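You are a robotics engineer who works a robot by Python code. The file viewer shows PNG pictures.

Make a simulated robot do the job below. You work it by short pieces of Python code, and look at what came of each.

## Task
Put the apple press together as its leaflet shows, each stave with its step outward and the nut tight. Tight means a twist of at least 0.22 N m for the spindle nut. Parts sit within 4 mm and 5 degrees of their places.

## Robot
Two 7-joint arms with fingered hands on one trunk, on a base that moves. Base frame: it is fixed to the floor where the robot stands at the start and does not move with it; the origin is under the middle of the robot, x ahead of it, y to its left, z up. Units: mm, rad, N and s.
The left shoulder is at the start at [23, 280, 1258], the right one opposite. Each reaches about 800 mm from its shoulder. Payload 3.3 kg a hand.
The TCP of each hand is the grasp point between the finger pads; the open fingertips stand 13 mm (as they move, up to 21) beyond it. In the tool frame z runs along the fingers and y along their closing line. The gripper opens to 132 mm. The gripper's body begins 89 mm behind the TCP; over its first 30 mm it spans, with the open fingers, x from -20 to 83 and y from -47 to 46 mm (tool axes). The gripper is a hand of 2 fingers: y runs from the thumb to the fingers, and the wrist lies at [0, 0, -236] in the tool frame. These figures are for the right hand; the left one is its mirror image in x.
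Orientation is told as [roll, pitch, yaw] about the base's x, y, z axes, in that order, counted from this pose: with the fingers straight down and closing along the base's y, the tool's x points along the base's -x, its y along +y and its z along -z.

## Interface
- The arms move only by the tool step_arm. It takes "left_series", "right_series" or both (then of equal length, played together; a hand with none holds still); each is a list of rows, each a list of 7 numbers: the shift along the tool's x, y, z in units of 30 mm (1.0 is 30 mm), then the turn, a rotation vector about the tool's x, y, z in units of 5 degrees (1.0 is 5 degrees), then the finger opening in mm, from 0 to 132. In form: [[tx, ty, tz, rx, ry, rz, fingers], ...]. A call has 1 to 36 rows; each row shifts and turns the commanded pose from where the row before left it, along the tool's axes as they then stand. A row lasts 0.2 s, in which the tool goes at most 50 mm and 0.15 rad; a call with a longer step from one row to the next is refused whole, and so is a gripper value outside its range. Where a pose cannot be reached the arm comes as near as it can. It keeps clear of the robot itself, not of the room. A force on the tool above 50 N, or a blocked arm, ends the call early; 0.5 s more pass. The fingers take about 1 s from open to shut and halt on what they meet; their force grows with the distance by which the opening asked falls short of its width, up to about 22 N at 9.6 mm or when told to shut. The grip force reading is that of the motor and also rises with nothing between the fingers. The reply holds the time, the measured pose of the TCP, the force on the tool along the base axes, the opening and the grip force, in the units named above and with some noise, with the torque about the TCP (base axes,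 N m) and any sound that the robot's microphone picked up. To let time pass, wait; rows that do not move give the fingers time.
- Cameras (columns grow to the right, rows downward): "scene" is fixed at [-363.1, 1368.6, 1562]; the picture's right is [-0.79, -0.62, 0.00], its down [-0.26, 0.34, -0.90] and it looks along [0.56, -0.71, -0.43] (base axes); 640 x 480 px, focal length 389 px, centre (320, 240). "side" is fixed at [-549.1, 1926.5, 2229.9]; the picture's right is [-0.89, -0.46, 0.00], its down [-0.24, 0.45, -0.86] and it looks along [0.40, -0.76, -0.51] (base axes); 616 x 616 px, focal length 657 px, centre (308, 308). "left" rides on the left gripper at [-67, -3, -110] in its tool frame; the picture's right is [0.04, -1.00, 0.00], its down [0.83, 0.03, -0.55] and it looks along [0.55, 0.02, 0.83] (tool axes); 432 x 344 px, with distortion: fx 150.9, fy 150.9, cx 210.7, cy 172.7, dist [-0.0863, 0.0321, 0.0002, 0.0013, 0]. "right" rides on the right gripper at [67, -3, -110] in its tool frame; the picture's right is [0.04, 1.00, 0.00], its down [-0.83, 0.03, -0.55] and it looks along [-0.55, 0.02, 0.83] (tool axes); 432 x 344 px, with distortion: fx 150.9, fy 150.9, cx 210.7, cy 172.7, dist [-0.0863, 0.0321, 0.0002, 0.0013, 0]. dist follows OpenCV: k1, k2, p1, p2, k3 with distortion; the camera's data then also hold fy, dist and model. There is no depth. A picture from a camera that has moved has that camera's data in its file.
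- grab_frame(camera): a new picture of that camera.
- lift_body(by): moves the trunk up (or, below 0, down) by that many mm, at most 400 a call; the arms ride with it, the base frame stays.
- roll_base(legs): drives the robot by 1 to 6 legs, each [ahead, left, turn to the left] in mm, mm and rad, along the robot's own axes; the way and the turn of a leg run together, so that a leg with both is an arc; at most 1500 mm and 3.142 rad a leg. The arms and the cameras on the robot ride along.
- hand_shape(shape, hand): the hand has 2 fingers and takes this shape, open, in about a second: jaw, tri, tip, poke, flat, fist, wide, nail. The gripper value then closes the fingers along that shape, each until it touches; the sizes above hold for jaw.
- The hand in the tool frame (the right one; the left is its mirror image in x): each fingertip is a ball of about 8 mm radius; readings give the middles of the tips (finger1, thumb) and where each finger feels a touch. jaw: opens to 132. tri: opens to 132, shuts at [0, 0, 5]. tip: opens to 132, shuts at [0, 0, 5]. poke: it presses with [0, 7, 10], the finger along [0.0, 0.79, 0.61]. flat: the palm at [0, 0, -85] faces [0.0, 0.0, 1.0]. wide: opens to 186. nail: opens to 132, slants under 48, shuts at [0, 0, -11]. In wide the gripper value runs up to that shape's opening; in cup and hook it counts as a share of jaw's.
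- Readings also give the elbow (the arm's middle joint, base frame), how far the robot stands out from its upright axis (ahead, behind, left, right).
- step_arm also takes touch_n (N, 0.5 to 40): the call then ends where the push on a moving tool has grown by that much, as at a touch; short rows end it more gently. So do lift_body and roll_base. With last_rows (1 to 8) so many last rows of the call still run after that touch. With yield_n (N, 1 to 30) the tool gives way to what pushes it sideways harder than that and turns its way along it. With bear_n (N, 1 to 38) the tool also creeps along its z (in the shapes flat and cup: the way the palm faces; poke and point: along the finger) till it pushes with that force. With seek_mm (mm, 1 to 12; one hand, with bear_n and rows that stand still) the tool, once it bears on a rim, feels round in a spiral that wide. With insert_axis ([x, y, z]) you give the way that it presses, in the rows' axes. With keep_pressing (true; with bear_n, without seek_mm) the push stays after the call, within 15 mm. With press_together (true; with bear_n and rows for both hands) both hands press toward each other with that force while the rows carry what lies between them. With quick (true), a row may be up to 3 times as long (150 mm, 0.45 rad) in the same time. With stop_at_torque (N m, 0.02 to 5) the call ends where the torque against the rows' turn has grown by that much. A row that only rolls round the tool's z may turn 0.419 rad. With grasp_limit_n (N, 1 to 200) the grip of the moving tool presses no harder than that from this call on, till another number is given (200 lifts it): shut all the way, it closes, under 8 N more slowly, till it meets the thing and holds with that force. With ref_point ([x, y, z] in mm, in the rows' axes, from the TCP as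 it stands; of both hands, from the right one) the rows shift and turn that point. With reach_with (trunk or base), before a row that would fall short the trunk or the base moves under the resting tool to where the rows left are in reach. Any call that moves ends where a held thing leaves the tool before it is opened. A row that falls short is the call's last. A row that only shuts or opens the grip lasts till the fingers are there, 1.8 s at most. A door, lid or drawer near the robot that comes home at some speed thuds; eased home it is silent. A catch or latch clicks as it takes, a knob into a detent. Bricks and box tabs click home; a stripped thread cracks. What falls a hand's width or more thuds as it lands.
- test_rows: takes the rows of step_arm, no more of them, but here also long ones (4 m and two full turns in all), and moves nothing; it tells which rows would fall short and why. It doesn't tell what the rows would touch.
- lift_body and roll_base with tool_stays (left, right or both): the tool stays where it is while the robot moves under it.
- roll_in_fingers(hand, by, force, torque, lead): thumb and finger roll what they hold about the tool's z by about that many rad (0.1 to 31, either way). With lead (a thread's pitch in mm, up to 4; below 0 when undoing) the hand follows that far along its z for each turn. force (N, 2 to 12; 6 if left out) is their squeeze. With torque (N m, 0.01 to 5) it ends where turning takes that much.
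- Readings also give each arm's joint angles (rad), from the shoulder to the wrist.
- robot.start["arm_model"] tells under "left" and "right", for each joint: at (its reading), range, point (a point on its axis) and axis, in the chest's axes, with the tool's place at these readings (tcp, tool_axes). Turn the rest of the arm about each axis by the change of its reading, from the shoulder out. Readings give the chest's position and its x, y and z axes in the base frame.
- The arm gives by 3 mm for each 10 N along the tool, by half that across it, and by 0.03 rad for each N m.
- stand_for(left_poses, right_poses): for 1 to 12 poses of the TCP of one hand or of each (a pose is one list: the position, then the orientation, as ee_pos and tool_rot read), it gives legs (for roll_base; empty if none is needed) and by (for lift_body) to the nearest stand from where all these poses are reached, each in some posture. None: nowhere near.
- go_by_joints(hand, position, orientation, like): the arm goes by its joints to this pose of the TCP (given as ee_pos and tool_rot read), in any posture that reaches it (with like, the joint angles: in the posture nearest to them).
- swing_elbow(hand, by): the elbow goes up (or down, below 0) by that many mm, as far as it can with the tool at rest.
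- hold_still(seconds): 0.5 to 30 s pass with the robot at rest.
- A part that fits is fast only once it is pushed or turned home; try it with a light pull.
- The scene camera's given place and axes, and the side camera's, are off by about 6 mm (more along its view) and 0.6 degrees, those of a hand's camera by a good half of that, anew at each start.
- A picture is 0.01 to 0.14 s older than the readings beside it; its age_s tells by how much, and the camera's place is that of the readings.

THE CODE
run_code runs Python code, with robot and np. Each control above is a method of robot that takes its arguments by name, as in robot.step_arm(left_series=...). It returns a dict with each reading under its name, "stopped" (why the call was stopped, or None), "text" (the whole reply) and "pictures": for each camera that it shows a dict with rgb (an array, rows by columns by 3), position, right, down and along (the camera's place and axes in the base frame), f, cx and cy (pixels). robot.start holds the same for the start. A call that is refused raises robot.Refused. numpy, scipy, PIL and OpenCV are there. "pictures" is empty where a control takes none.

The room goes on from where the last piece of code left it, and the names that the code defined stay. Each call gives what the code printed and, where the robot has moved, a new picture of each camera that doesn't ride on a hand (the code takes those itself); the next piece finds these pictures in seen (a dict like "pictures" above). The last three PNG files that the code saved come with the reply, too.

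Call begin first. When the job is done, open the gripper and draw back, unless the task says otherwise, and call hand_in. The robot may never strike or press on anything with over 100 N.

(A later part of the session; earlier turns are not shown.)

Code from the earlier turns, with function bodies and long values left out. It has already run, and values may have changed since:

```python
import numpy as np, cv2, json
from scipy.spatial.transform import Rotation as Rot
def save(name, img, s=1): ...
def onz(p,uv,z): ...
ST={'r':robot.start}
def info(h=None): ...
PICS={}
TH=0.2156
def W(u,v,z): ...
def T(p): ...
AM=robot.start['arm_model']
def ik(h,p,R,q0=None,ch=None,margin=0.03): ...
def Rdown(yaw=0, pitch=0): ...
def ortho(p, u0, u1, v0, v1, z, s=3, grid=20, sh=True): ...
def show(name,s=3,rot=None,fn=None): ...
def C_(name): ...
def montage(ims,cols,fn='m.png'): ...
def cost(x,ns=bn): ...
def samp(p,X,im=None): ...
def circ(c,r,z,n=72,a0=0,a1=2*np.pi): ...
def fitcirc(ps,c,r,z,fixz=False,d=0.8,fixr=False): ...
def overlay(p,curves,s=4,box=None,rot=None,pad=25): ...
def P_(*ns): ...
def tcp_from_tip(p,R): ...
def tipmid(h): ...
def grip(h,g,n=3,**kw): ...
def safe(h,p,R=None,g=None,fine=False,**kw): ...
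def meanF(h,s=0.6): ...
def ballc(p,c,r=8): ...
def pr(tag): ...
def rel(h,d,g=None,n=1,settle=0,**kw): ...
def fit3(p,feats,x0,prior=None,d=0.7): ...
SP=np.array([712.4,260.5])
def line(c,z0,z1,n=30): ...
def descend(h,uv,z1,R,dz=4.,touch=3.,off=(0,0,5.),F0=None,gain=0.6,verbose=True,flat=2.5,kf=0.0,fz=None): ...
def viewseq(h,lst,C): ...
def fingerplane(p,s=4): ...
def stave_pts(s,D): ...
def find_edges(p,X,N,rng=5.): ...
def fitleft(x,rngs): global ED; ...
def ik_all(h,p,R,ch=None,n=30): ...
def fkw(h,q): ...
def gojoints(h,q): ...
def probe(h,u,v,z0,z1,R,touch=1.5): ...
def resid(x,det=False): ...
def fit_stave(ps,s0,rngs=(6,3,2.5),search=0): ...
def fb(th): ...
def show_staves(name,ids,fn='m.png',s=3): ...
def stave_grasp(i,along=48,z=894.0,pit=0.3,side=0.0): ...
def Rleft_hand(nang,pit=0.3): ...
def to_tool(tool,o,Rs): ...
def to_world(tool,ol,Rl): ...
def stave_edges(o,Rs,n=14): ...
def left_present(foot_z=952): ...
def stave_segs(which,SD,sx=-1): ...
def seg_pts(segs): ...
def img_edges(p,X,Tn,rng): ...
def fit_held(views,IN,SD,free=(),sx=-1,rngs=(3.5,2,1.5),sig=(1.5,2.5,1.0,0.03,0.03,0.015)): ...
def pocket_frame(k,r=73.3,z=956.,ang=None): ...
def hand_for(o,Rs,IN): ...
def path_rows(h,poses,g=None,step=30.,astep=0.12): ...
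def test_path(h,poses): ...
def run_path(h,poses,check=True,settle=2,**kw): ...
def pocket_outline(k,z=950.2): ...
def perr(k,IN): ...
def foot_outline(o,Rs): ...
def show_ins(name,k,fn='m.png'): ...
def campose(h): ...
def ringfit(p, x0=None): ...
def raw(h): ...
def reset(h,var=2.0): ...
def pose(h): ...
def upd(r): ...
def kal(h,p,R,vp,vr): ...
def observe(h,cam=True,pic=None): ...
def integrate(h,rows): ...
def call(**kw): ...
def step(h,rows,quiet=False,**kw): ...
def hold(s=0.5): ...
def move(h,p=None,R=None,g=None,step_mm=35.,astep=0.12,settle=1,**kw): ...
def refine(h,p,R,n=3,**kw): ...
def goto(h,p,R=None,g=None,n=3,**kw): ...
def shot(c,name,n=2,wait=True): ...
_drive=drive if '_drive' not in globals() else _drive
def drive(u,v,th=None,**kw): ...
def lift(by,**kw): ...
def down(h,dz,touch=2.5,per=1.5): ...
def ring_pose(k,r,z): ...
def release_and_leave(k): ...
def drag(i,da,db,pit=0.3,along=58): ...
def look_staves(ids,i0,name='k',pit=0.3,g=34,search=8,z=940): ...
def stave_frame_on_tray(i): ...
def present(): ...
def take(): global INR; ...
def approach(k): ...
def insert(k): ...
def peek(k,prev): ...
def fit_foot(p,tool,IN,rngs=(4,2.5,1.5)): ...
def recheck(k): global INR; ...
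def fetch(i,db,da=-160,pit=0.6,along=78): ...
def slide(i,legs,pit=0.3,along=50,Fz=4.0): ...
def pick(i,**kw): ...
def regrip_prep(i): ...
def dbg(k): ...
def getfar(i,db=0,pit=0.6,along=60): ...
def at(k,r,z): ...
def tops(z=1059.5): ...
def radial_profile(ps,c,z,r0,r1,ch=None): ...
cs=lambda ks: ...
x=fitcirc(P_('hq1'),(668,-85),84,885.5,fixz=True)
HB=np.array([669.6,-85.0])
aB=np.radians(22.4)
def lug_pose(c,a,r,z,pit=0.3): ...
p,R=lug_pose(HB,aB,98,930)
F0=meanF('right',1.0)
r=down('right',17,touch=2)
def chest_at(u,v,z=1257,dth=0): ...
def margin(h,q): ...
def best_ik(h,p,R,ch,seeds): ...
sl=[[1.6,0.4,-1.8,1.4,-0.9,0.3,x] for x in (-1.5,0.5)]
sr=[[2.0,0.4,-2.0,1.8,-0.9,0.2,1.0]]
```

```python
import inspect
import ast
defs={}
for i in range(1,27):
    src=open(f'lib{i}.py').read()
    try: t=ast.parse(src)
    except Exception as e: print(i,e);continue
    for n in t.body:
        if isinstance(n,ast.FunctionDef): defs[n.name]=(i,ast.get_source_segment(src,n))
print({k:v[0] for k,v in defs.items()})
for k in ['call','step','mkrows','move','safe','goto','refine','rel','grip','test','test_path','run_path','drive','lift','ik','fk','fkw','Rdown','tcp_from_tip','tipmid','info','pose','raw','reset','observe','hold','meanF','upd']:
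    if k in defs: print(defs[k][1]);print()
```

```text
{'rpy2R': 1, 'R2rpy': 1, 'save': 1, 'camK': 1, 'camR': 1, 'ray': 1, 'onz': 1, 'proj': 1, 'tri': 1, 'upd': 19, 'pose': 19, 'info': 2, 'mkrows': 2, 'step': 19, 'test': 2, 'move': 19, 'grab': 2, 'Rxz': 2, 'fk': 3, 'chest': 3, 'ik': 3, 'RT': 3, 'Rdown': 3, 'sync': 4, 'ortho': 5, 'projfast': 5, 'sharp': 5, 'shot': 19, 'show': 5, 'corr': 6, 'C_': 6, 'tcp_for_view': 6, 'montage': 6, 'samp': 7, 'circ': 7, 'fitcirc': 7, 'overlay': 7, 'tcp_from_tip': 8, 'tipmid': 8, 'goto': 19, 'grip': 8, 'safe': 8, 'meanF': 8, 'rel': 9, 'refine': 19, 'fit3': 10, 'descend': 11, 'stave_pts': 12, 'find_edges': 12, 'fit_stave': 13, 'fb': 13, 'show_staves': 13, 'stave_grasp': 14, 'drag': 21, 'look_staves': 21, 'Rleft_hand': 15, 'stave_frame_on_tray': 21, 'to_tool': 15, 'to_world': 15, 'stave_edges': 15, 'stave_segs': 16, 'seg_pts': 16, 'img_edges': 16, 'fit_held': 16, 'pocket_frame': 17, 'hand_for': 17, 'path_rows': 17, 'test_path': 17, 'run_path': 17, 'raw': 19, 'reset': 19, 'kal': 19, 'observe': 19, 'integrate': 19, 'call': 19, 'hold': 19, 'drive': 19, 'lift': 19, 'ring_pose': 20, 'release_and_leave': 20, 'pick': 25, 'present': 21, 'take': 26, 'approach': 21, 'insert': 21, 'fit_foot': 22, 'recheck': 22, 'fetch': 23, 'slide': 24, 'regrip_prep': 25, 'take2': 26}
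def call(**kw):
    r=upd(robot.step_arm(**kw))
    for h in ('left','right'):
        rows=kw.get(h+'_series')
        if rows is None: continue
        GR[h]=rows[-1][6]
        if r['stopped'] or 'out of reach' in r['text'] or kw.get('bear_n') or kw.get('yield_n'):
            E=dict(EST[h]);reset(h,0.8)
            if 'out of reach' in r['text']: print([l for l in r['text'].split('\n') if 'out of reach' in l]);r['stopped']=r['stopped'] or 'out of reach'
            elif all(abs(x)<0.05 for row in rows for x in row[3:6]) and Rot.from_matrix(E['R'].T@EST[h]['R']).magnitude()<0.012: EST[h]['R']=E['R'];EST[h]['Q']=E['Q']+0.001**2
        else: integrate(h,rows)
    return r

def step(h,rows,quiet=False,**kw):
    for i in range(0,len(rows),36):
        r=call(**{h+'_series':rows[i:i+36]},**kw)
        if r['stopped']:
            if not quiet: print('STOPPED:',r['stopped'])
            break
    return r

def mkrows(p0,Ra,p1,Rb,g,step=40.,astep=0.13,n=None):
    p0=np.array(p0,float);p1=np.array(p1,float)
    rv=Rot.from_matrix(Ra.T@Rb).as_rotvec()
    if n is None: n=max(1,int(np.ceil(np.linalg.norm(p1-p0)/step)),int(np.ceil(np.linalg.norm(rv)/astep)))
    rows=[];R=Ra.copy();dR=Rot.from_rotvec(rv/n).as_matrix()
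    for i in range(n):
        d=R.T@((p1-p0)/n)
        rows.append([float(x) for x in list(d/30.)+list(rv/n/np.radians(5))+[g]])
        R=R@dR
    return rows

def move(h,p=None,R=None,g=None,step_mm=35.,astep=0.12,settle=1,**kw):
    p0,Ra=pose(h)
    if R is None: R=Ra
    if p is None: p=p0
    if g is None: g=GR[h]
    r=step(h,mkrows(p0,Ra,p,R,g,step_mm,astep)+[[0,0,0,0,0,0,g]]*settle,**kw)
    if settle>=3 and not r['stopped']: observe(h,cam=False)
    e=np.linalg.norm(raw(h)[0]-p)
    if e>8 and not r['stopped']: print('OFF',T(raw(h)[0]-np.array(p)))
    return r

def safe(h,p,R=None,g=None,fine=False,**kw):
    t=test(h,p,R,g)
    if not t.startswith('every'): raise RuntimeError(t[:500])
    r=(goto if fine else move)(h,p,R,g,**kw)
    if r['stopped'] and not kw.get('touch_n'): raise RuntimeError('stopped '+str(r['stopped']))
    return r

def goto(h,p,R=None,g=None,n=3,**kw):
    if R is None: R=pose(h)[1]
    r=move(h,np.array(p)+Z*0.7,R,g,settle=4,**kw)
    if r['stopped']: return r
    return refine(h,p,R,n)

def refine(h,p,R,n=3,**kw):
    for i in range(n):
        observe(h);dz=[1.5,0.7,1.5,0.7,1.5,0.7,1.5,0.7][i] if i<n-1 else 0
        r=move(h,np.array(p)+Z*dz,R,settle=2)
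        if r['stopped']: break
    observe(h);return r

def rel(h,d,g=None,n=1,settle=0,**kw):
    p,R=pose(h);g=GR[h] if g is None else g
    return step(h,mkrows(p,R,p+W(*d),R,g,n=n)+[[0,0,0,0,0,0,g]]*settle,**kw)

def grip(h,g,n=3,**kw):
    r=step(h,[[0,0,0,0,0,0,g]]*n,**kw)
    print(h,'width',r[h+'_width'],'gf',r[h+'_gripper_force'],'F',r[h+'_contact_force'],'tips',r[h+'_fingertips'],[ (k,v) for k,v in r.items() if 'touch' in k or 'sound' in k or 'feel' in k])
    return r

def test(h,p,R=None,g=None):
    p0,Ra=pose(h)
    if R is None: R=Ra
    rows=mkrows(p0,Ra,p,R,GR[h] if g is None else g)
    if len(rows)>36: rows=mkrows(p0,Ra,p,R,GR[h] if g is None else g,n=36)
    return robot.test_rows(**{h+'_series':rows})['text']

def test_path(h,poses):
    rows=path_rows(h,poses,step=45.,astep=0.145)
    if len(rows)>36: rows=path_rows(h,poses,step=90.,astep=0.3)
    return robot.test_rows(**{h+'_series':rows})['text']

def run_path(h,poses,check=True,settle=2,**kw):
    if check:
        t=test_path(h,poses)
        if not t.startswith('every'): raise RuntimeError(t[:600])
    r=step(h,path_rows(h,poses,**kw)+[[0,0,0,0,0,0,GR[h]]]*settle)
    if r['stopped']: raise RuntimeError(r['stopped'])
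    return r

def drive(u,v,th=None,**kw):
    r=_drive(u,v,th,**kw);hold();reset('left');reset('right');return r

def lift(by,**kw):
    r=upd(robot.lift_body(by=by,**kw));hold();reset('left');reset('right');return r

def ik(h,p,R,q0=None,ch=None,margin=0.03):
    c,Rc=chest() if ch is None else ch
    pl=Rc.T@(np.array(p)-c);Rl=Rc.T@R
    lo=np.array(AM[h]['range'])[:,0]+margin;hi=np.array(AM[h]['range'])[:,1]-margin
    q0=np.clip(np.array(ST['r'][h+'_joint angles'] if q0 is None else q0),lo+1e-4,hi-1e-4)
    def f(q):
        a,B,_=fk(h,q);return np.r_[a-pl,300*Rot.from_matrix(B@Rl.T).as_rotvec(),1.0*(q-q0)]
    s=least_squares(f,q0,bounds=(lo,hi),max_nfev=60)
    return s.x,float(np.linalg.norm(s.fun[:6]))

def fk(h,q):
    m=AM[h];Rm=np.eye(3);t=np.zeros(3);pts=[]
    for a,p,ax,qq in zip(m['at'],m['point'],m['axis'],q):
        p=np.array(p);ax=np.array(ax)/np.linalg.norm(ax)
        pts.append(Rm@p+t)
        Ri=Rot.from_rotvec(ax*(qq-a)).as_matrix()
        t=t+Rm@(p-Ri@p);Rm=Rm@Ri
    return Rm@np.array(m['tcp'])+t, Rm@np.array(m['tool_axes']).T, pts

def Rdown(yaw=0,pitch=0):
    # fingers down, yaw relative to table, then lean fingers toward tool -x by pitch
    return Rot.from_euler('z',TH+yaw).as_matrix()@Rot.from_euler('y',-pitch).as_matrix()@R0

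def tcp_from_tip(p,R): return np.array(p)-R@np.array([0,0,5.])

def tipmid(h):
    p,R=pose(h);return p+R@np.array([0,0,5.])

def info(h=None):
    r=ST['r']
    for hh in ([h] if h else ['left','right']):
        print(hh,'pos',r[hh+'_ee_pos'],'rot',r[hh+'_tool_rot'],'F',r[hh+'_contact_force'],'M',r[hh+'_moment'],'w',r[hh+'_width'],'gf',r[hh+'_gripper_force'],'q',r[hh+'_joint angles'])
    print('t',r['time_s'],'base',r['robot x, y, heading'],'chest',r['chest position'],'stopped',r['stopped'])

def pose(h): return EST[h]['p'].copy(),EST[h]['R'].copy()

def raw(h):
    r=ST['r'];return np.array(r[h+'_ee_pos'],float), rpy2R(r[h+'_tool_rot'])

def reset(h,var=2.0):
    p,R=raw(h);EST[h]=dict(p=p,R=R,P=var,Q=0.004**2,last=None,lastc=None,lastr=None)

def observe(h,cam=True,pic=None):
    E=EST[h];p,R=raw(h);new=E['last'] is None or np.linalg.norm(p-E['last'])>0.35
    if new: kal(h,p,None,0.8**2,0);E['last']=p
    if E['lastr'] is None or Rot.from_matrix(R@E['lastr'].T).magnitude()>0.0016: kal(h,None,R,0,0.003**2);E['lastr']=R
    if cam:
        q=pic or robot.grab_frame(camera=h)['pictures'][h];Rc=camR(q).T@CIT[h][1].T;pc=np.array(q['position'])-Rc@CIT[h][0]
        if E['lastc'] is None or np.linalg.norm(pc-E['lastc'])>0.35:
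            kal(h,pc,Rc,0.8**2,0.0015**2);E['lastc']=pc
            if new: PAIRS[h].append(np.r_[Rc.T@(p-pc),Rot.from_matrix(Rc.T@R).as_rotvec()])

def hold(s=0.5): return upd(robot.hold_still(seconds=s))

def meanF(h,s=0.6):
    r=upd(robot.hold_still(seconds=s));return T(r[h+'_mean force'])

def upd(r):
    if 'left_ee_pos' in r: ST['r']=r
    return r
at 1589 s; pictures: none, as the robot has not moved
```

```python
info()
for k in ['shot','show','overlay','ortho','fitcirc','fit3','circ','montage','C_','tcp_for_view','path_rows','integrate']:
    print(defs[k][1]);print()
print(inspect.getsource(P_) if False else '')
shot('scene','sc');shot('right','r0');shot('side','sd')
show('sc',2);show('r0',3)
```

```text
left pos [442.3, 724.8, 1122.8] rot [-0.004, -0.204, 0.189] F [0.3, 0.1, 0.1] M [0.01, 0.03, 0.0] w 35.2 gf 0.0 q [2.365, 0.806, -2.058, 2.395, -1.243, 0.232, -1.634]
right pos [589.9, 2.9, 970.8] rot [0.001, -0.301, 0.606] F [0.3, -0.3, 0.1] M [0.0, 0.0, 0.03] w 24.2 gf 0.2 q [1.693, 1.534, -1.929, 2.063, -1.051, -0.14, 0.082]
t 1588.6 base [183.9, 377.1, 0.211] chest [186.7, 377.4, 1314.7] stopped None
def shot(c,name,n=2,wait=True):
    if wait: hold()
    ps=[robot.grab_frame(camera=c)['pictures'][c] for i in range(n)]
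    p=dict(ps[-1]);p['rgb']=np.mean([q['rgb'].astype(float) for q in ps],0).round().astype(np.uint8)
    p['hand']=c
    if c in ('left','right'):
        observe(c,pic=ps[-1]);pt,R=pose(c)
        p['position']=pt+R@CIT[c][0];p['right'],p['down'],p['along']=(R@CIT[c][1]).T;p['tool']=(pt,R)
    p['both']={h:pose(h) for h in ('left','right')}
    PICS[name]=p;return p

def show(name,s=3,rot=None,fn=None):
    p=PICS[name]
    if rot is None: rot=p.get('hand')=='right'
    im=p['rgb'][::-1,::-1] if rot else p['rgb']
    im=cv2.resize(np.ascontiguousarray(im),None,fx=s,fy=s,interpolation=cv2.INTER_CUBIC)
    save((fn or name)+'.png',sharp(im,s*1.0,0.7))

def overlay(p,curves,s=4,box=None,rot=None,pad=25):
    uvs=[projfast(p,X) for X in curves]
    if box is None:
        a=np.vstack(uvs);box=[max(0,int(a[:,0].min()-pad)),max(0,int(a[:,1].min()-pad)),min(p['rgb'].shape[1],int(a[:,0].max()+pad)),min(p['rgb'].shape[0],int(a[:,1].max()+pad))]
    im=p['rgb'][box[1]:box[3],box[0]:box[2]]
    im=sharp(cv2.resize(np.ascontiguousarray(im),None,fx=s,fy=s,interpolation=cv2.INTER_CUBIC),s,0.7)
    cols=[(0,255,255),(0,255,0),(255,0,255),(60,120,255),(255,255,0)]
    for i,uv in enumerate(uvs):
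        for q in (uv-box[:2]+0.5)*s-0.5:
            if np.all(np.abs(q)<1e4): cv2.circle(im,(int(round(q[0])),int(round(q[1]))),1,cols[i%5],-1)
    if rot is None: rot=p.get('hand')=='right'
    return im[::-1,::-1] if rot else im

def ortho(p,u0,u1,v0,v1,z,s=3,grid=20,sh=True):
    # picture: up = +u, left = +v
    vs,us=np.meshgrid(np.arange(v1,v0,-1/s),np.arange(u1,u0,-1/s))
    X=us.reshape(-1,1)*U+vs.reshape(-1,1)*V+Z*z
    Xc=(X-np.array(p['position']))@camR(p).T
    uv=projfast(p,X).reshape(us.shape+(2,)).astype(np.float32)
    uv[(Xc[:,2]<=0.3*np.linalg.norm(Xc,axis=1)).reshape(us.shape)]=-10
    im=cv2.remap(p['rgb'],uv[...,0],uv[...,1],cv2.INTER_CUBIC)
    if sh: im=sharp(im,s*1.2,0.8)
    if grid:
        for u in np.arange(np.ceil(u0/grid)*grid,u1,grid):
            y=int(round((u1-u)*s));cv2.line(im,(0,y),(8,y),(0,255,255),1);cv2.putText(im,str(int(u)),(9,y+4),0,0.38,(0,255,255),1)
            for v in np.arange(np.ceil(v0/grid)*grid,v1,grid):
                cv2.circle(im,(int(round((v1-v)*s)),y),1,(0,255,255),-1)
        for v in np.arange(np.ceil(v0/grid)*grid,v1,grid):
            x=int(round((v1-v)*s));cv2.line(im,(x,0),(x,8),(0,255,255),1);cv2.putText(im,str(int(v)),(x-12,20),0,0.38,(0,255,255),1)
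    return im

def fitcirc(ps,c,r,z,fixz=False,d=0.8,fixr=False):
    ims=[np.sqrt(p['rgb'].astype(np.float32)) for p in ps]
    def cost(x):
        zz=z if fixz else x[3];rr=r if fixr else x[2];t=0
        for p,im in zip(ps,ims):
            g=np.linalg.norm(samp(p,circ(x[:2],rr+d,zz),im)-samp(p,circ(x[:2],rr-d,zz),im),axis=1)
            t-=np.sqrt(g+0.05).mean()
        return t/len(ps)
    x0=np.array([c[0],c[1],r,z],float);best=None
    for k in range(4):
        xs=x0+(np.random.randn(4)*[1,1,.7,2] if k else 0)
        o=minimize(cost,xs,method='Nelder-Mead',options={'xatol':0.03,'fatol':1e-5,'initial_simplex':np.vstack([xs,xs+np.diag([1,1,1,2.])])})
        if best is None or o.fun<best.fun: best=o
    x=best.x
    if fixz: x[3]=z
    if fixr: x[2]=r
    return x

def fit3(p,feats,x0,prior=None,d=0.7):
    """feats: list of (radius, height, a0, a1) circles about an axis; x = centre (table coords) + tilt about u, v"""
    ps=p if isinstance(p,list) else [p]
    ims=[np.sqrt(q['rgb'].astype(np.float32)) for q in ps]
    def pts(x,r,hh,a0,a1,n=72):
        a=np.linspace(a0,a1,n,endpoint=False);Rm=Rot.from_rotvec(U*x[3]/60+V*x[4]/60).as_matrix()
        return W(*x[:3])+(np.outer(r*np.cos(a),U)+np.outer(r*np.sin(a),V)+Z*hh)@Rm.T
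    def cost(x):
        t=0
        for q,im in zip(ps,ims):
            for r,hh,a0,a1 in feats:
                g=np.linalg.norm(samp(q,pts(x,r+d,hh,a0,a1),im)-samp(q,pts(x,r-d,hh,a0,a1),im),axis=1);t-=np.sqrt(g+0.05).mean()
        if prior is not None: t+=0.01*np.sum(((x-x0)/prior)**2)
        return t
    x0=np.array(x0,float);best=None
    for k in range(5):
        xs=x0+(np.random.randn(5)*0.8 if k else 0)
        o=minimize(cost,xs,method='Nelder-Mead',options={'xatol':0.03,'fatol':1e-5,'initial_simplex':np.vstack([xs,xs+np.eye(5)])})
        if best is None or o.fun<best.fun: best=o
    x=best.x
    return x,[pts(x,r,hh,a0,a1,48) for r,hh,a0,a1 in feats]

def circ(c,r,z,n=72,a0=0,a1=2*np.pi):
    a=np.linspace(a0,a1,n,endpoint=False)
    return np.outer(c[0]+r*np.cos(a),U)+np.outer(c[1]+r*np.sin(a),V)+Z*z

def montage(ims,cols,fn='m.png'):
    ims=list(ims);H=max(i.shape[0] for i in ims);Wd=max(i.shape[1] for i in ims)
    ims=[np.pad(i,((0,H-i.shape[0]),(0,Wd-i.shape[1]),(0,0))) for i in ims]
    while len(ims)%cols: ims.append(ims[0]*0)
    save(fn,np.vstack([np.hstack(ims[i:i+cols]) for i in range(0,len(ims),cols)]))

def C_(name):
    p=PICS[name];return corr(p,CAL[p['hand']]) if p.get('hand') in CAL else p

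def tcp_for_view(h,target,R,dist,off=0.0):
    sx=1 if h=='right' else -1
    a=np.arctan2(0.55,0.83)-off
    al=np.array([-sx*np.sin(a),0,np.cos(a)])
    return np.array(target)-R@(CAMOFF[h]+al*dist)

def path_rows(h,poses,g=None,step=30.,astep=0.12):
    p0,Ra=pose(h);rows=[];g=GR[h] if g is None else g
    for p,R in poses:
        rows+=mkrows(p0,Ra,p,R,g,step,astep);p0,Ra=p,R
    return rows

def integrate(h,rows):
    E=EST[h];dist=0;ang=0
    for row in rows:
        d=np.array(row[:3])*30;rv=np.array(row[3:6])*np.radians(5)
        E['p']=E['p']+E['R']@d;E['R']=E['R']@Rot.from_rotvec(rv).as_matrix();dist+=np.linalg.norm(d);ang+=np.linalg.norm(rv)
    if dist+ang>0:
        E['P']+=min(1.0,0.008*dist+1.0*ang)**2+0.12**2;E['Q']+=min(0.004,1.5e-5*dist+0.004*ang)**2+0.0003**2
at 1590 s; pictures: scene, side, sc.png, r0.png
```

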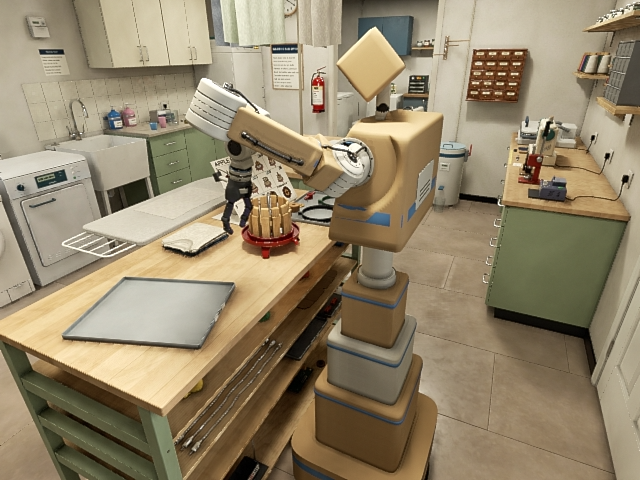

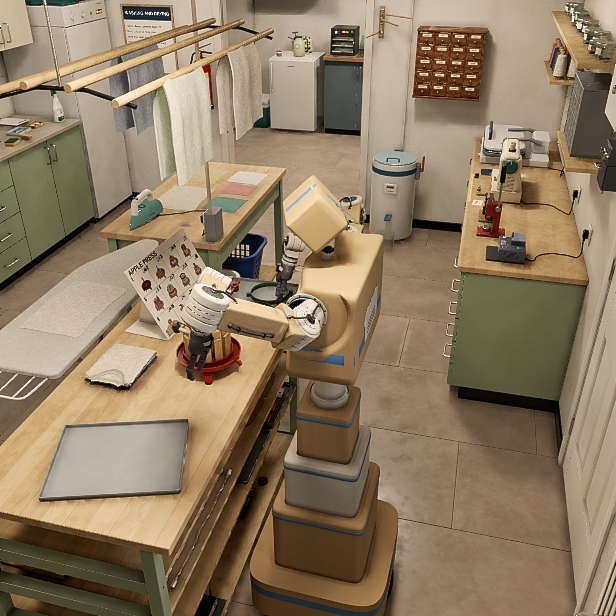

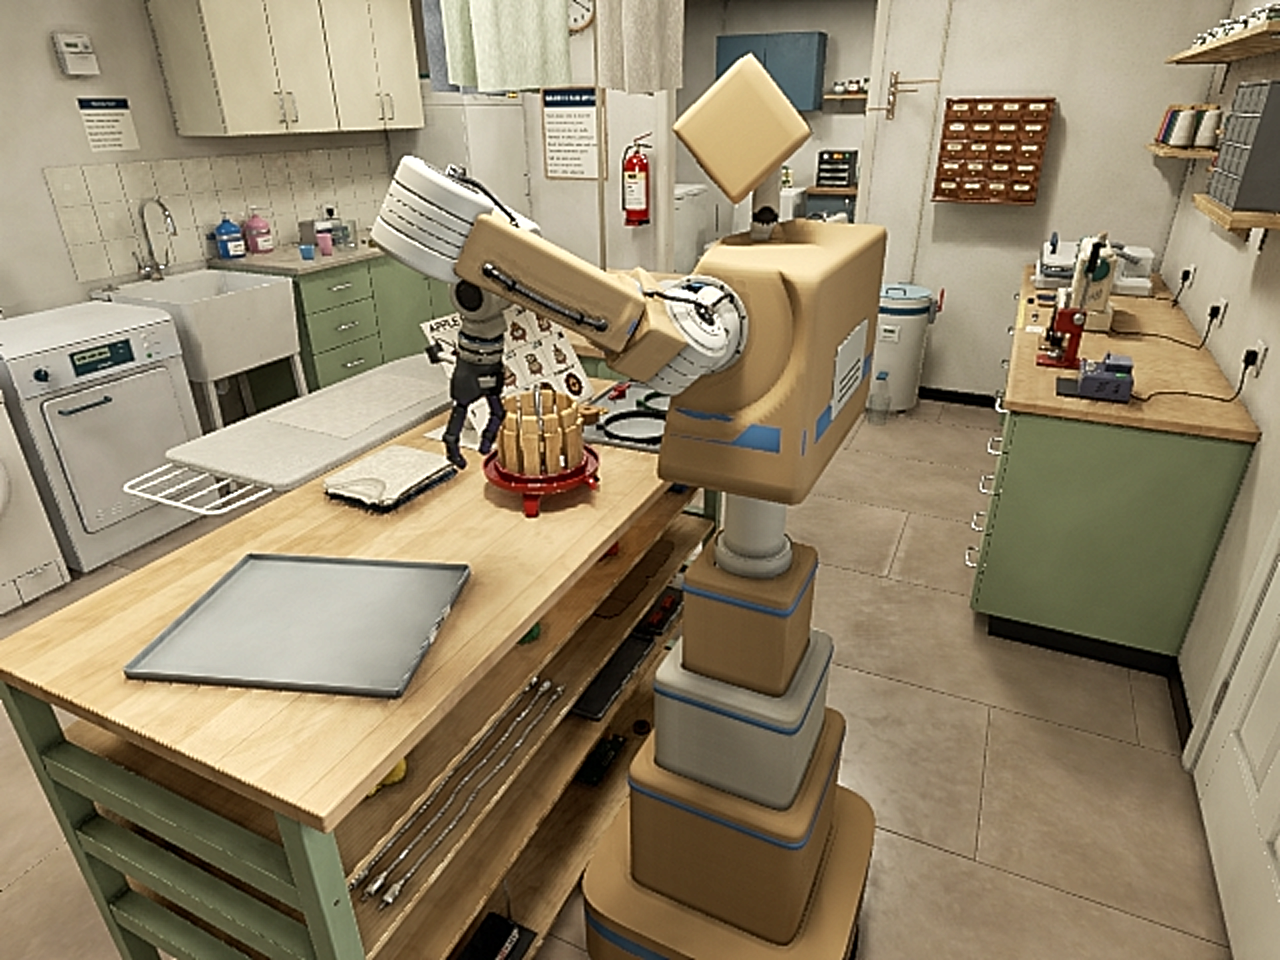

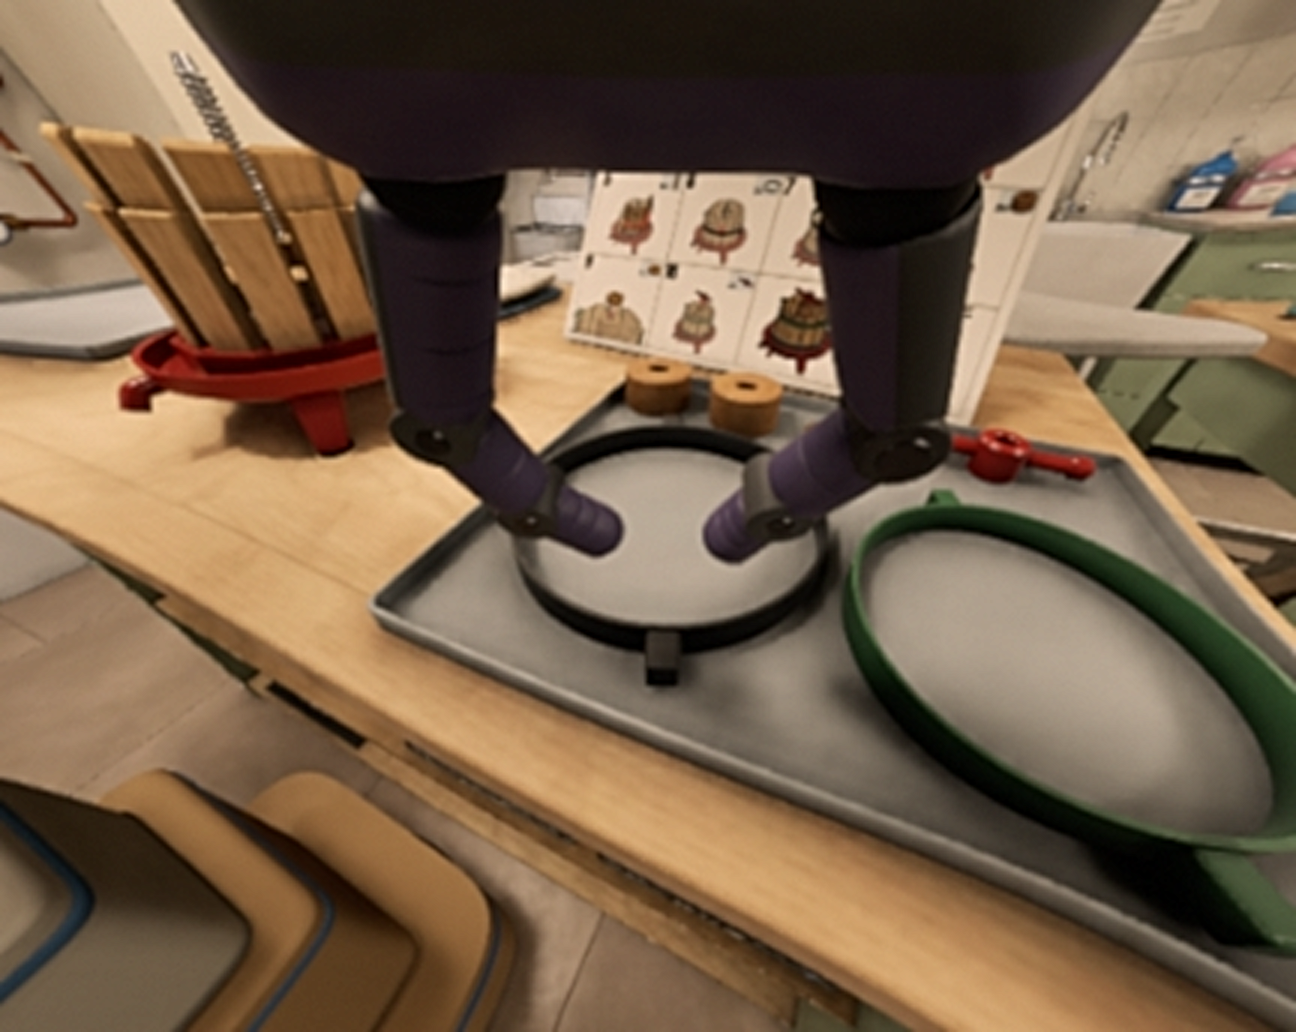

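```python
for h in ('left','right'): print(h,np.array(AM[h]['range']).T)
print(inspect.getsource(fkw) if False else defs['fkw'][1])
import re
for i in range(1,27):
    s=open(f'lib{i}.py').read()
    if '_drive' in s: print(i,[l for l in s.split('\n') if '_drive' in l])
print(ST['r']['text'])
```

```text
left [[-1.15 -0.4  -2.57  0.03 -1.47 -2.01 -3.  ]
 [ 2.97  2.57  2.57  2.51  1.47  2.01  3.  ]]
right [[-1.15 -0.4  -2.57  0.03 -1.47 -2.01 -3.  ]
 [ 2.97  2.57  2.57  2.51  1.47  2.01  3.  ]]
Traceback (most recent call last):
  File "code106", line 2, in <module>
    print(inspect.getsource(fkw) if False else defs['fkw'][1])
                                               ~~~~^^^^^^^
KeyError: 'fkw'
at 1590 s; pictures: none, as the robot has not moved
```

```python
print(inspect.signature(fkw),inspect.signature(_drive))
print(ST['r']['text'])
print(fkw('left',ST['r']['left_joint angles']))
print(AM['left'])
import dis
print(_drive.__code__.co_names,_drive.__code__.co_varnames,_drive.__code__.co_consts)
```

```text
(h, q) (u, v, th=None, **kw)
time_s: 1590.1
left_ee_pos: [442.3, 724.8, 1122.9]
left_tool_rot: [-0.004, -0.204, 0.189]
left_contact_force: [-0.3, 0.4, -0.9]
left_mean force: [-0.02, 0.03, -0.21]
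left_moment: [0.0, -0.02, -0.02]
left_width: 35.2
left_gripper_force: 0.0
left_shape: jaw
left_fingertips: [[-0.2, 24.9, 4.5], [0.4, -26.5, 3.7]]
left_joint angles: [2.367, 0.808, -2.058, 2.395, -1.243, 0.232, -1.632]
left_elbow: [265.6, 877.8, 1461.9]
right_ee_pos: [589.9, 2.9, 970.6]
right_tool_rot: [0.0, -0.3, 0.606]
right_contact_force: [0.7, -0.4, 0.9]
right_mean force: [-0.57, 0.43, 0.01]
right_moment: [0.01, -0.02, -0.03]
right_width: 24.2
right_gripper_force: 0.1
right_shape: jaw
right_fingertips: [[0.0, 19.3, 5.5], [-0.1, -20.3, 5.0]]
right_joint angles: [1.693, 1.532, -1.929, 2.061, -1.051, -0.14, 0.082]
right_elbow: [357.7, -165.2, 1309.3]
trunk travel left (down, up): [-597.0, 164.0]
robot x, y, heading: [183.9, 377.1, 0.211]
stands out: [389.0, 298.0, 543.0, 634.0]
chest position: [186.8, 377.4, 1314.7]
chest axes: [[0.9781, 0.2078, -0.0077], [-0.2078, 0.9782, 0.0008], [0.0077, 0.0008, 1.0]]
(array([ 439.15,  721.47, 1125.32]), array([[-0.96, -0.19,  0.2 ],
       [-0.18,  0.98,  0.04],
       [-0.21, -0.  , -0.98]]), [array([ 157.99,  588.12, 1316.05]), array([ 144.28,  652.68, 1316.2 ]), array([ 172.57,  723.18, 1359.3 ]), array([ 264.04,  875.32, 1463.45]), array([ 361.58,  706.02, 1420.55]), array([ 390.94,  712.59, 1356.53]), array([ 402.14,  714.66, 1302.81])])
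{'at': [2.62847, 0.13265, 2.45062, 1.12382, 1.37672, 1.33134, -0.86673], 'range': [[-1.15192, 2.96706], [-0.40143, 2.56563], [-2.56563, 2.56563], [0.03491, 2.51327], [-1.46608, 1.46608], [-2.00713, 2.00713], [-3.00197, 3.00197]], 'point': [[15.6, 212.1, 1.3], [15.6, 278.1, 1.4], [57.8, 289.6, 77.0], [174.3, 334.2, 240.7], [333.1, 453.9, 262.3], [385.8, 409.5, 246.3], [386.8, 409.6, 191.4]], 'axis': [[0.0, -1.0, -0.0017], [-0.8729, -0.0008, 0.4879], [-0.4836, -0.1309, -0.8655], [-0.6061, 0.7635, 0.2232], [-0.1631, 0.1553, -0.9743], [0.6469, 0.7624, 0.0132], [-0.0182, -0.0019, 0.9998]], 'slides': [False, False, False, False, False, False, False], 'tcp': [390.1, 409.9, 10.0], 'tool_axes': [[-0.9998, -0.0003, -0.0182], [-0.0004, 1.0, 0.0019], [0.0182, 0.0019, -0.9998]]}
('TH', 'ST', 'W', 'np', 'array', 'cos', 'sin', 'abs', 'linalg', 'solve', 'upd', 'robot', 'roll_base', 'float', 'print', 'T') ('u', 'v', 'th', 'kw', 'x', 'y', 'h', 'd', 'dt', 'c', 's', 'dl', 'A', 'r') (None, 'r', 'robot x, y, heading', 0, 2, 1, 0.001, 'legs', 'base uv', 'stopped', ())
at 1590 s; pictures: none, as the robot has not moved
```

```python
src='''
def _rod(ax,a):
    x,y,z=ax;c=np.cos(a);s=np.sin(a);C=1-c
    return np.array([[c+x*x*C,x*y*C-z*s,x*z*C+y*s],[y*x*C+z*s,c+y*y*C,y*z*C-x*s],[z*x*C-y*s,z*y*C+x*s,c+z*z*C]])
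MD={h:(np.array(AM[h]['at']),np.array(AM[h]['point'],float),np.array([np.array(a)/np.linalg.norm(a) for a in AM[h]['axis']]),np.array(AM[h]['tcp'],float),np.array(AM[h]['tool_axes']).T,np.array(AM[h]['range'])) for h in ('left','right')}
def fkj(h,q):
    at,P,A,tc,ta,rg=MD[h];Rm=np.eye(3);t=np.zeros(3);pts=np.zeros((7,3));axs=np.zeros((7,3))
    for i in range(7):
        pts[i]=Rm@P[i]+t;axs[i]=Rm@A[i];Ri=_rod(A[i],q[i]-at[i]);t=t+Rm@(P[i]-Ri@P[i]);Rm=Rm@Ri
    p=Rm@tc+t;J=np.vstack([np.cross(axs,p-pts).T,300*axs.T])
    return p,Rm@ta,pts,J
def ikm(h,p,R,ch,q0,it=60):
    """IK that keeps away from the joint limits; gives q, error, least margin, link points (world)"""
    c,Rc=ch;pl=Rc.T@(np.array(p)-c);Rl=Rc.T@R;rg=MD[h][5];q=np.clip(np.array(q0,float),rg[:,0]+.02,rg[:,1]-.02)
    for k in range(it):
        a,B,pts,J=fkj(h,q);E=Rl@B.T
        w=np.array([E[2,1]-E[1,2],E[0,2]-E[2,0],E[1,0]-E[0,1]])/2;n=np.linalg.norm(w);ang=np.arctan2(n,(np.trace(E)-1)/2)
        e=np.r_[pl-a,300*w/max(n,1e-9)*ang];m=np.minimum(q-rg[:,0],rg[:,1]-q)
        Wt=np.clip(m/0.15,0.05,1.0);Jw=J*Wt;Jp=Wt[:,None]*(Jw.T@np.linalg.inv(Jw@Jw.T+25*np.eye(6)))
        g=np.exp(-(q-rg[:,0])/0.2)-np.exp(-(rg[:,1]-q)/0.2)
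        g=0.25*g*(k<it-8);dq=Jp@e+g-Jp@(J@g);s=np.abs(dq).max()
        if s>0.3: dq*=0.3/s
        q=np.clip(q+dq,rg[:,0]+.01,rg[:,1]-.01)
    return q,float(np.linalg.norm(e)),float(np.minimum(q-rg[:,0],rg[:,1]-q).min()),np.vstack([pts,a])@Rc.T+c
def hoop_hands(c,a,z,pl,pr,r=98.):
    d=np.array([np.cos(a),np.sin(a)]);RL=Rdown(a,pl);RR=Rdown(a,pr)
    return {'left':(tcp_from_tip(W(*(np.array(c)+r*d),z),RL),RL),'right':(tcp_from_tip(W(*(np.array(c)-r*d),z),RR),RR)}
def segd(a,b,c,d):
    s=np.linspace(0,1,12)[:,None];A=a+(b-a)*s;B=c+(d-c)*s
    return np.linalg.norm(A[:,None]-B[None],axis=2).min()
def armgap(PL,PR):
    L=[(PL[1],PL[3]),(PL[3],PL[4]),(PL[4],PL[5]),(PL[5],PL[7])];Rr=[(PR[1],PR[3]),(PR[3],PR[4]),(PR[4],PR[5]),(PR[5],PR[7])]
    return min(segd(*x,*y) for x in L for y in Rr)
QL0=[2.2,0.9,-2.0,1.6,-1.0,0.2,-1.2];QR0=[1.693,1.534,-1.929,2.063,-1.051,-0.14,0.082]
def evalst(c,a,z,pl,pr,u,v,cz,dth,ql=None,qr=None):
    Hh=hoop_hands(c,a,z,pl,pr);ch=chest_at(u,v,cz,dth)
    L=ikm('left',*Hh['left'],ch,QL0 if ql is None else ql);Rr=ikm('right',*Hh['right'],ch,QR0 if qr is None else qr)
    return L,Rr,armgap(L[3],Rr[3])
'''
open('lib27.py','w').write(src);exec(src)
import time
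t0=time.time();res=[]
for dth,u in [(0,275),(-0.26,248),(-0.5,226)]:
  for v in [-200,-150,-100,-50,0,50,100]:
    for cz in [1170,1240]:
      for pl in [0.0,0.3]:
        L,Rr,g=evalst(HB[:2],0.39,894.5,pl,0.35,u,v,cz,dth)
        if L[1]<2 and Rr[1]<2: res.append((min(L[2],Rr[2]),dth,u,v,cz,pl,L[2],Rr[2],g,L[0],Rr[0]))
print(time.time()-t0)
for x in sorted(res,key=lambda s:-s[0])[:25]: print(np.round(x[:9],2),x[9].round(2),x[10].round(2))
```

```text
4.947489023208618
[   0.29   -0.26  248.    -50.   1170.      0.3     0.3     0.29  181.68] [ 1.95 -0.1  -2.2   1.26 -1.17  0.27 -1.16] [ 1.99 -0.11 -1.92  1.93 -1.   -0.1   1.38]
[   0.29   -0.26  248.    -50.   1170.      0.      0.29    0.29  197.71] [ 1.89 -0.09 -2.28  0.93 -1.13  0.67 -1.44] [ 1.99 -0.11 -1.92  1.93 -1.   -0.1   1.38]
[   0.29   -0.26  248.    -50.   1240.      0.      0.3     0.29  197.71] [ 1.7  -0.1  -2.24  0.82 -1.12  0.54 -1.49] [ 1.73 -0.12 -1.95  1.84 -1.05 -0.3   1.27]
[   0.29   -0.26  248.    -50.   1240.      0.3     0.29    0.29  184.91] [ 1.74 -0.1  -2.16  1.15 -1.17  0.1  -1.22] [ 1.73 -0.12 -1.95  1.84 -1.05 -0.3   1.27]
[   0.25   -0.5   226.     50.   1240.      0.3     0.25    0.39  185.65] [ 1.7  -0.12 -2.21  0.92 -1.21  0.2  -1.17] [ 1.66 -0.01 -1.91  1.61 -0.97 -0.17  0.72]
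[   0.25   -0.5   226.      0.   1170.      0.      0.32    0.25  197.71] [ 1.92  0.16 -2.24  1.12 -1.14  0.56 -1.28] [ 1.89 -0.15 -1.87  1.64 -0.99  0.    0.93]
[   0.25   -0.5   226.      0.   1170.      0.3     0.28    0.25  184.85] [ 1.97  0.08 -2.25  1.36 -1.18  0.25 -1.02] [ 1.89 -0.15 -1.87  1.64 -0.99  0.    0.93]
[   0.25   -0.5   226.      0.   1240.      0.      0.35    0.25  197.71] [ 1.73  0.16 -2.19  1.04 -1.12  0.42 -1.33] [ 1.64 -0.15 -1.87  1.54 -1.02 -0.19  0.79]
[   0.25   -0.5   226.      0.   1240.      0.3     0.29    0.25  187.61] [ 1.77  0.08 -2.2   1.27 -1.18  0.09 -1.06] [ 1.64 -0.15 -1.87  1.54 -1.02 -0.19  0.79]
[   0.25   -0.5   226.     50.   1170.      0.3     0.25    0.39  177.34] [ 1.9  -0.11 -2.27  1.04 -1.22  0.36 -1.12] [ 1.9  -0.01 -1.91  1.7  -0.95  0.01  0.85]
[   0.23   -0.5   226.     50.   1240.      0.      0.23    0.39  197.71] [ 1.67 -0.09 -2.34  0.66 -1.1   0.65 -1.37] [ 1.66 -0.01 -1.91  1.61 -0.97 -0.17  0.72]
[   0.21   -0.5   226.     50.   1170.      0.      0.21    0.39  197.71] [ 1.85 -0.08 -2.36  0.78 -1.15  0.75 -1.34] [ 1.9  -0.01 -1.91  1.7  -0.95  0.01  0.85]
[   0.14   -0.26  248.   -100.   1170.      0.      0.34    0.14  197.71] [ 1.93  0.11 -2.22  1.17 -1.13  0.55 -1.42] [ 1.96 -0.26 -1.85  1.77 -1.07 -0.07  1.4 ]
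[   0.14   -0.26  248.   -100.   1170.      0.3     0.32    0.14  187.48] [ 1.99  0.08 -2.2   1.48 -1.15  0.19 -1.13] [ 1.96 -0.26 -1.85  1.77 -1.07 -0.07  1.4 ]
[   0.14    0.    275.   -100.   1170.      0.3     0.14    0.25  179.92] [ 1.91 -0.26 -2.13  1.13 -1.18  0.26 -1.35] [ 2.09 -0.15 -1.93  2.15 -1.04 -0.14  1.87]
[   0.14   -0.26  248.   -100.   1240.      0.      0.36    0.14  197.71] [ 1.74  0.11 -2.17  1.08 -1.11  0.41 -1.47] [ 1.67 -0.26 -1.88  1.68 -1.13 -0.29  1.27]
[   0.14   -0.26  248.   -100.   1240.      0.3     0.32    0.14  187.61] [ 1.78  0.08 -2.17  1.39 -1.14  0.02 -1.18] [ 1.67 -0.26 -1.88  1.68 -1.13 -0.29  1.27]
[   0.14    0.    275.   -100.   1240.      0.3     0.14    0.22  180.08] [ 1.68 -0.26 -2.08  1.   -1.2   0.06 -1.44] [ 1.81 -0.18 -2.02  2.05 -1.12 -0.35  1.8 ]
[   0.12    0.    275.   -150.   1170.      0.      0.24    0.12  197.71] [ 1.89 -0.16 -2.27  0.92 -1.12  0.69 -1.62] [ 2.02 -0.28 -1.85  1.94 -1.13 -0.09  1.83]
[   0.12    0.    275.   -150.   1170.      0.3     0.31    0.12  185.17] [ 1.95 -0.09 -2.15  1.34 -1.13  0.2  -1.32] [ 2.02 -0.28 -1.85  1.94 -1.13 -0.09  1.83]
[   0.11    0.    275.   -150.   1240.      0.      0.23    0.11  197.71] [ 1.7  -0.17 -2.25  0.8  -1.11  0.55 -1.68] [ 1.71 -0.29 -1.91  1.84 -1.24 -0.32  1.73]
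[   0.11    0.    275.   -150.   1240.      0.3     0.31    0.11  185.98] [ 1.74 -0.09 -2.11  1.25 -1.14  0.02 -1.39] [ 1.71 -0.29 -1.91  1.84 -1.24 -0.32  1.73]
[   0.11   -0.5   226.    -50.   1240.      0.      0.36    0.11  197.71] [ 1.77  0.35 -2.16  1.28 -1.11  0.32 -1.31] [ 1.55 -0.29 -1.76  1.41 -1.14 -0.26  0.78]
[   0.11   -0.5   226.    -50.   1240.      0.3     0.3     0.11  187.61] [ 1.81  0.25 -2.21  1.51 -1.16 -0.   -1.01] [ 1.55 -0.29 -1.76  1.41 -1.14 -0.26  0.78]
[   0.11   -0.5   226.    -50.   1170.      0.      0.32    0.11  197.71] [ 1.97  0.35 -2.22  1.35 -1.14  0.46 -1.27] [ 1.83 -0.29 -1.78  1.52 -1.1  -0.03  0.95]
at 1590 s; pictures: none, as the robot has not moved
```

```python
def sv(c,a,z,pl,pr,stances):
    out=[]
    for u,v,cz,dth in stances:
        L,Rr,g=evalst(c,a,z,pl,pr,u,v,cz,dth)
        if L[1]<2 and Rr[1]<2: out.append((min(L[2],Rr[2]),u,v,cz,dth,L[2],Rr[2],g,L[0],Rr[0],L[3][3][2],Rr[3][3][2]))
    for x in sorted(out,key=lambda s:-s[0])[:6]: print(np.round(x[:8],2),x[8].round(2),x[9].round(2),np.round(x[10:]))
print('pick 36');sv(HB[:2],0.63,894.5,0.1,0.3,[(248,v,cz,-0.26) for v in (-90,-60,-30,0,30) for cz in (1180,1240)])
print('up 36');sv(HB[:2],0.63,1125,0.1,0.3,[(248,-30,cz,-0.26) for cz in (1240,1300,1360,1420)])
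print('up 80');sv(HB[:2],1.40,1125,-0.2,0.2,[(248,-30,cz,-0.26) for cz in (1240,1300,1360,1420)])
print('press up');sv(SP,1.40,1125,-0.2,0.2,[(248,v,cz,-0.26) for v in (300,340,380,420) for cz in (1240,1320,1400)])
print('press down');sv(SP,1.40,958,-0.2,0.2,[(248,v,cz,-0.26) for v in (300,340,380,420) for cz in (1240,1320,1400)])
```

```text
pick 36
[   0.34  248.    -60.   1240.     -0.26    0.34    0.37  196.02] [ 1.76  0.04 -2.17  1.17 -1.12  0.3  -1.09] [ 1.71 -0.03 -1.94  1.76 -0.99 -0.17  0.88] [1276. 1268.]
[   0.33  248.    -60.   1180.     -0.26    0.33    0.38  196.02] [ 1.93  0.04 -2.21  1.24 -1.13  0.43 -1.05] [ 1.92 -0.02 -1.93  1.84 -0.97 -0.01  0.98] [1264. 1267.]
[   0.32  248.    -30.   1180.     -0.26    0.32    0.47  196.02] [ 1.9  -0.08 -2.22  1.1  -1.14  0.5  -1.07] [ 1.93  0.07 -1.95  1.9  -0.95 -0.03  0.94] [1255. 1269.]
[   0.32  248.    -30.   1240.     -0.26    0.32    0.47  196.02] [ 1.73 -0.08 -2.19  1.01 -1.14  0.36 -1.12] [ 1.72  0.07 -1.96  1.82 -0.97 -0.18  0.83] [1268. 1270.]
[   0.28  248.    -90.   1180.     -0.26    0.34    0.28  196.02] [ 1.95  0.14 -2.2   1.36 -1.13  0.38 -1.05] [ 1.91 -0.12 -1.9   1.76 -0.99 -0.    1.01] [1270. 1264.]
[   0.28  248.    -90.   1240.     -0.26    0.35    0.28  196.02] [ 1.78  0.14 -2.17  1.29 -1.11  0.25 -1.09] [ 1.7  -0.12 -1.92  1.68 -1.02 -0.16  0.9 ] [1282. 1263.]
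up 36
[   0.32  248.    -30.   1420.     -0.26    0.32    0.47  196.02] [ 1.88 -0.08 -2.22  1.09 -1.14  0.47 -1.07] [ 1.9   0.07 -1.95  1.89 -0.96 -0.05  0.92] [1488. 1500.]
[   0.31  248.    -30.   1360.     -0.26    0.31    0.49  196.02] [ 2.03 -0.09 -2.26  1.11 -1.15  0.63 -1.07] [ 2.08  0.09 -1.92  1.92 -0.94  0.12  0.98] [1470. 1492.]
[   0.24  248.    -30.   1300.     -0.26    0.24    0.51  196.02] [ 2.17 -0.13 -2.33  1.07 -1.16  0.81 -1.11] [ 2.25  0.11 -1.89  1.9  -0.93  0.3   1.  ] [1443. 1473.]
[   0.11  248.    -30.   1240.     -0.26    0.11    0.52  186.06] [ 2.27 -0.23 -2.46  0.91 -1.23  1.05 -1.25] [ 2.39  0.12 -1.86  1.83 -0.95  0.49  0.97] [1401. 1446.]
up 80
[   0.42  248.    -30.   1420.     -0.26    0.48    0.42  197.99] [ 1.89  0.41 -2.05  1.7  -0.99  0.28 -0.16] [ 1.85  0.01 -2.04  1.31 -0.98  0.43 -0.27] [1494. 1485.]
[   0.41  248.    -30.   1360.     -0.26    0.47    0.41  197.99] [ 2.07  0.4  -2.07  1.72 -1.    0.43 -0.12] [ 2.01  0.01 -2.05  1.34 -0.98  0.58 -0.22] [1478. 1469.]
[   0.4   248.    -30.   1300.     -0.26    0.45    0.4   197.99] [ 2.23  0.38 -2.09  1.69 -1.02  0.59 -0.11] [ 2.16 -0.01 -2.08  1.31 -0.98  0.74 -0.21] [1458. 1448.]
[   0.35  248.    -30.   1240.     -0.26    0.42    0.35  197.99] [ 2.37  0.34 -2.12  1.61 -1.04  0.77 -0.14] [ 2.3  -0.05 -2.14  1.22 -0.98  0.94 -0.23] [1432. 1419.]
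press up
[   0.41  248.    380.   1400.     -0.26    0.47    0.41  197.99] [ 1.89  0.14 -2.08  1.26 -1.    0.49 -0.26] [ 1.86  0.01 -2.15  1.01 -1.02  0.64 -0.53] [1476. 1465.]
[   0.39  248.    420.   1400.     -0.26    0.39    0.4   197.99] [ 1.86 -0.01 -2.1   1.08 -1.    0.56 -0.27] [ 1.86  0.08 -2.17  1.   -1.04  0.66 -0.63] [1468. 1465.]
[   0.34  248.    380.   1320.     -0.26    0.44    0.34  197.99] [ 2.09  0.11 -2.13  1.26 -1.02  0.69 -0.23] [ 2.05 -0.02 -2.22  1.01 -1.03  0.85 -0.5 ] [1450. 1437.]
[   0.32  248.    340.   1400.     -0.26    0.46    0.32  197.99] [ 1.91  0.28 -2.08  1.4  -1.    0.44 -0.28] [ 1.86 -0.08 -2.14  0.99 -1.    0.65 -0.45] [1480. 1465.]
[   0.31  248.    420.   1320.     -0.26    0.36    0.31  197.99] [ 2.06 -0.04 -2.16  1.08 -1.01  0.77 -0.23] [ 2.05  0.04 -2.25  0.99 -1.06  0.87 -0.61] [1441. 1435.]
[   0.3   248.    340.   1320.     -0.26    0.44    0.3   197.99] [ 2.12  0.25 -2.13  1.4  -1.03  0.64 -0.25] [ 2.06 -0.1  -2.21  0.99 -1.    0.86 -0.41] [1455. 1436.]
press down
[   0.41  248.    380.   1240.     -0.26    0.47    0.41  197.99] [ 1.87  0.14 -2.08  1.26 -1.    0.47 -0.27] [ 1.84  0.01 -2.14  1.01 -1.02  0.63 -0.54] [1311. 1301.]
[   0.39  248.    420.   1240.     -0.26    0.39    0.4   197.99] [ 1.85 -0.01 -2.09  1.08 -1.    0.54 -0.27] [ 1.84  0.09 -2.16  1.   -1.04  0.65 -0.63] [1303. 1300.]
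[   0.38  248.    380.   1320.     -0.26    0.48    0.38  197.99] [ 1.65  0.12 -2.03  1.15 -0.98  0.32 -0.37] [ 1.63 -0.02 -2.11  0.87 -1.    0.5  -0.64] [1329. 1320.]
[   0.36  248.    420.   1320.     -0.26    0.36    0.44  197.99] [ 1.63 -0.04 -2.06  0.94 -0.99  0.4  -0.38] [ 1.63  0.06 -2.12  0.86 -1.01  0.52 -0.72] [1322. 1320.]
[   0.32  248.    340.   1240.     -0.26    0.46    0.32  197.99] [ 1.89  0.28 -2.07  1.4  -1.    0.43 -0.29] [ 1.84 -0.08 -2.13  0.99 -1.    0.63 -0.46] [1315. 1300.]
[   0.29  248.    340.   1320.     -0.26    0.49    0.29  197.99] [ 1.67  0.26 -2.03  1.3  -0.98  0.28 -0.39] [ 1.63 -0.11 -2.12  0.84 -0.99  0.51 -0.56] [1333. 1319.]
at 1590 s; pictures: none, as the robot has not moved
```

```python
p=PICS['sd']
for nm,uv,z in [('t2 corner near right',(213,252),800),('t2 corner far right',(286,168),800),('t2 left',(103,232),800),('rod base',(212,238),800),('t2 leg foot',(279,245),0),('basket',(265,262),150),('bin',(395,240),0),('cab corner',(450,388),0),('tbl leg',(293,432),0)]:
    print(nm,T(onz(p,uv,z)).round())
im=cv2.resize(p['rgb'][120:470,80:480],None,fx=3,fy=3,interpolation=cv2.INTER_CUBIC)
save('a.png',im)
```

```text
t2 corner near right [1112. -721.  800.]
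t2 corner far right [ 1135. -2037.   800.]
t2 left [1766. -792.  800.]
rod base [1181. -875.  800.]
t2 leg foot [ 1348. -2500.     0.]
basket [ 1260. -1905.   150.]
bin [  477. -2836.     0.]
cab corner [-115. -993.    0.]
tbl leg [ 618. -418.    0.]
at 1590 s; pictures: a.png
```

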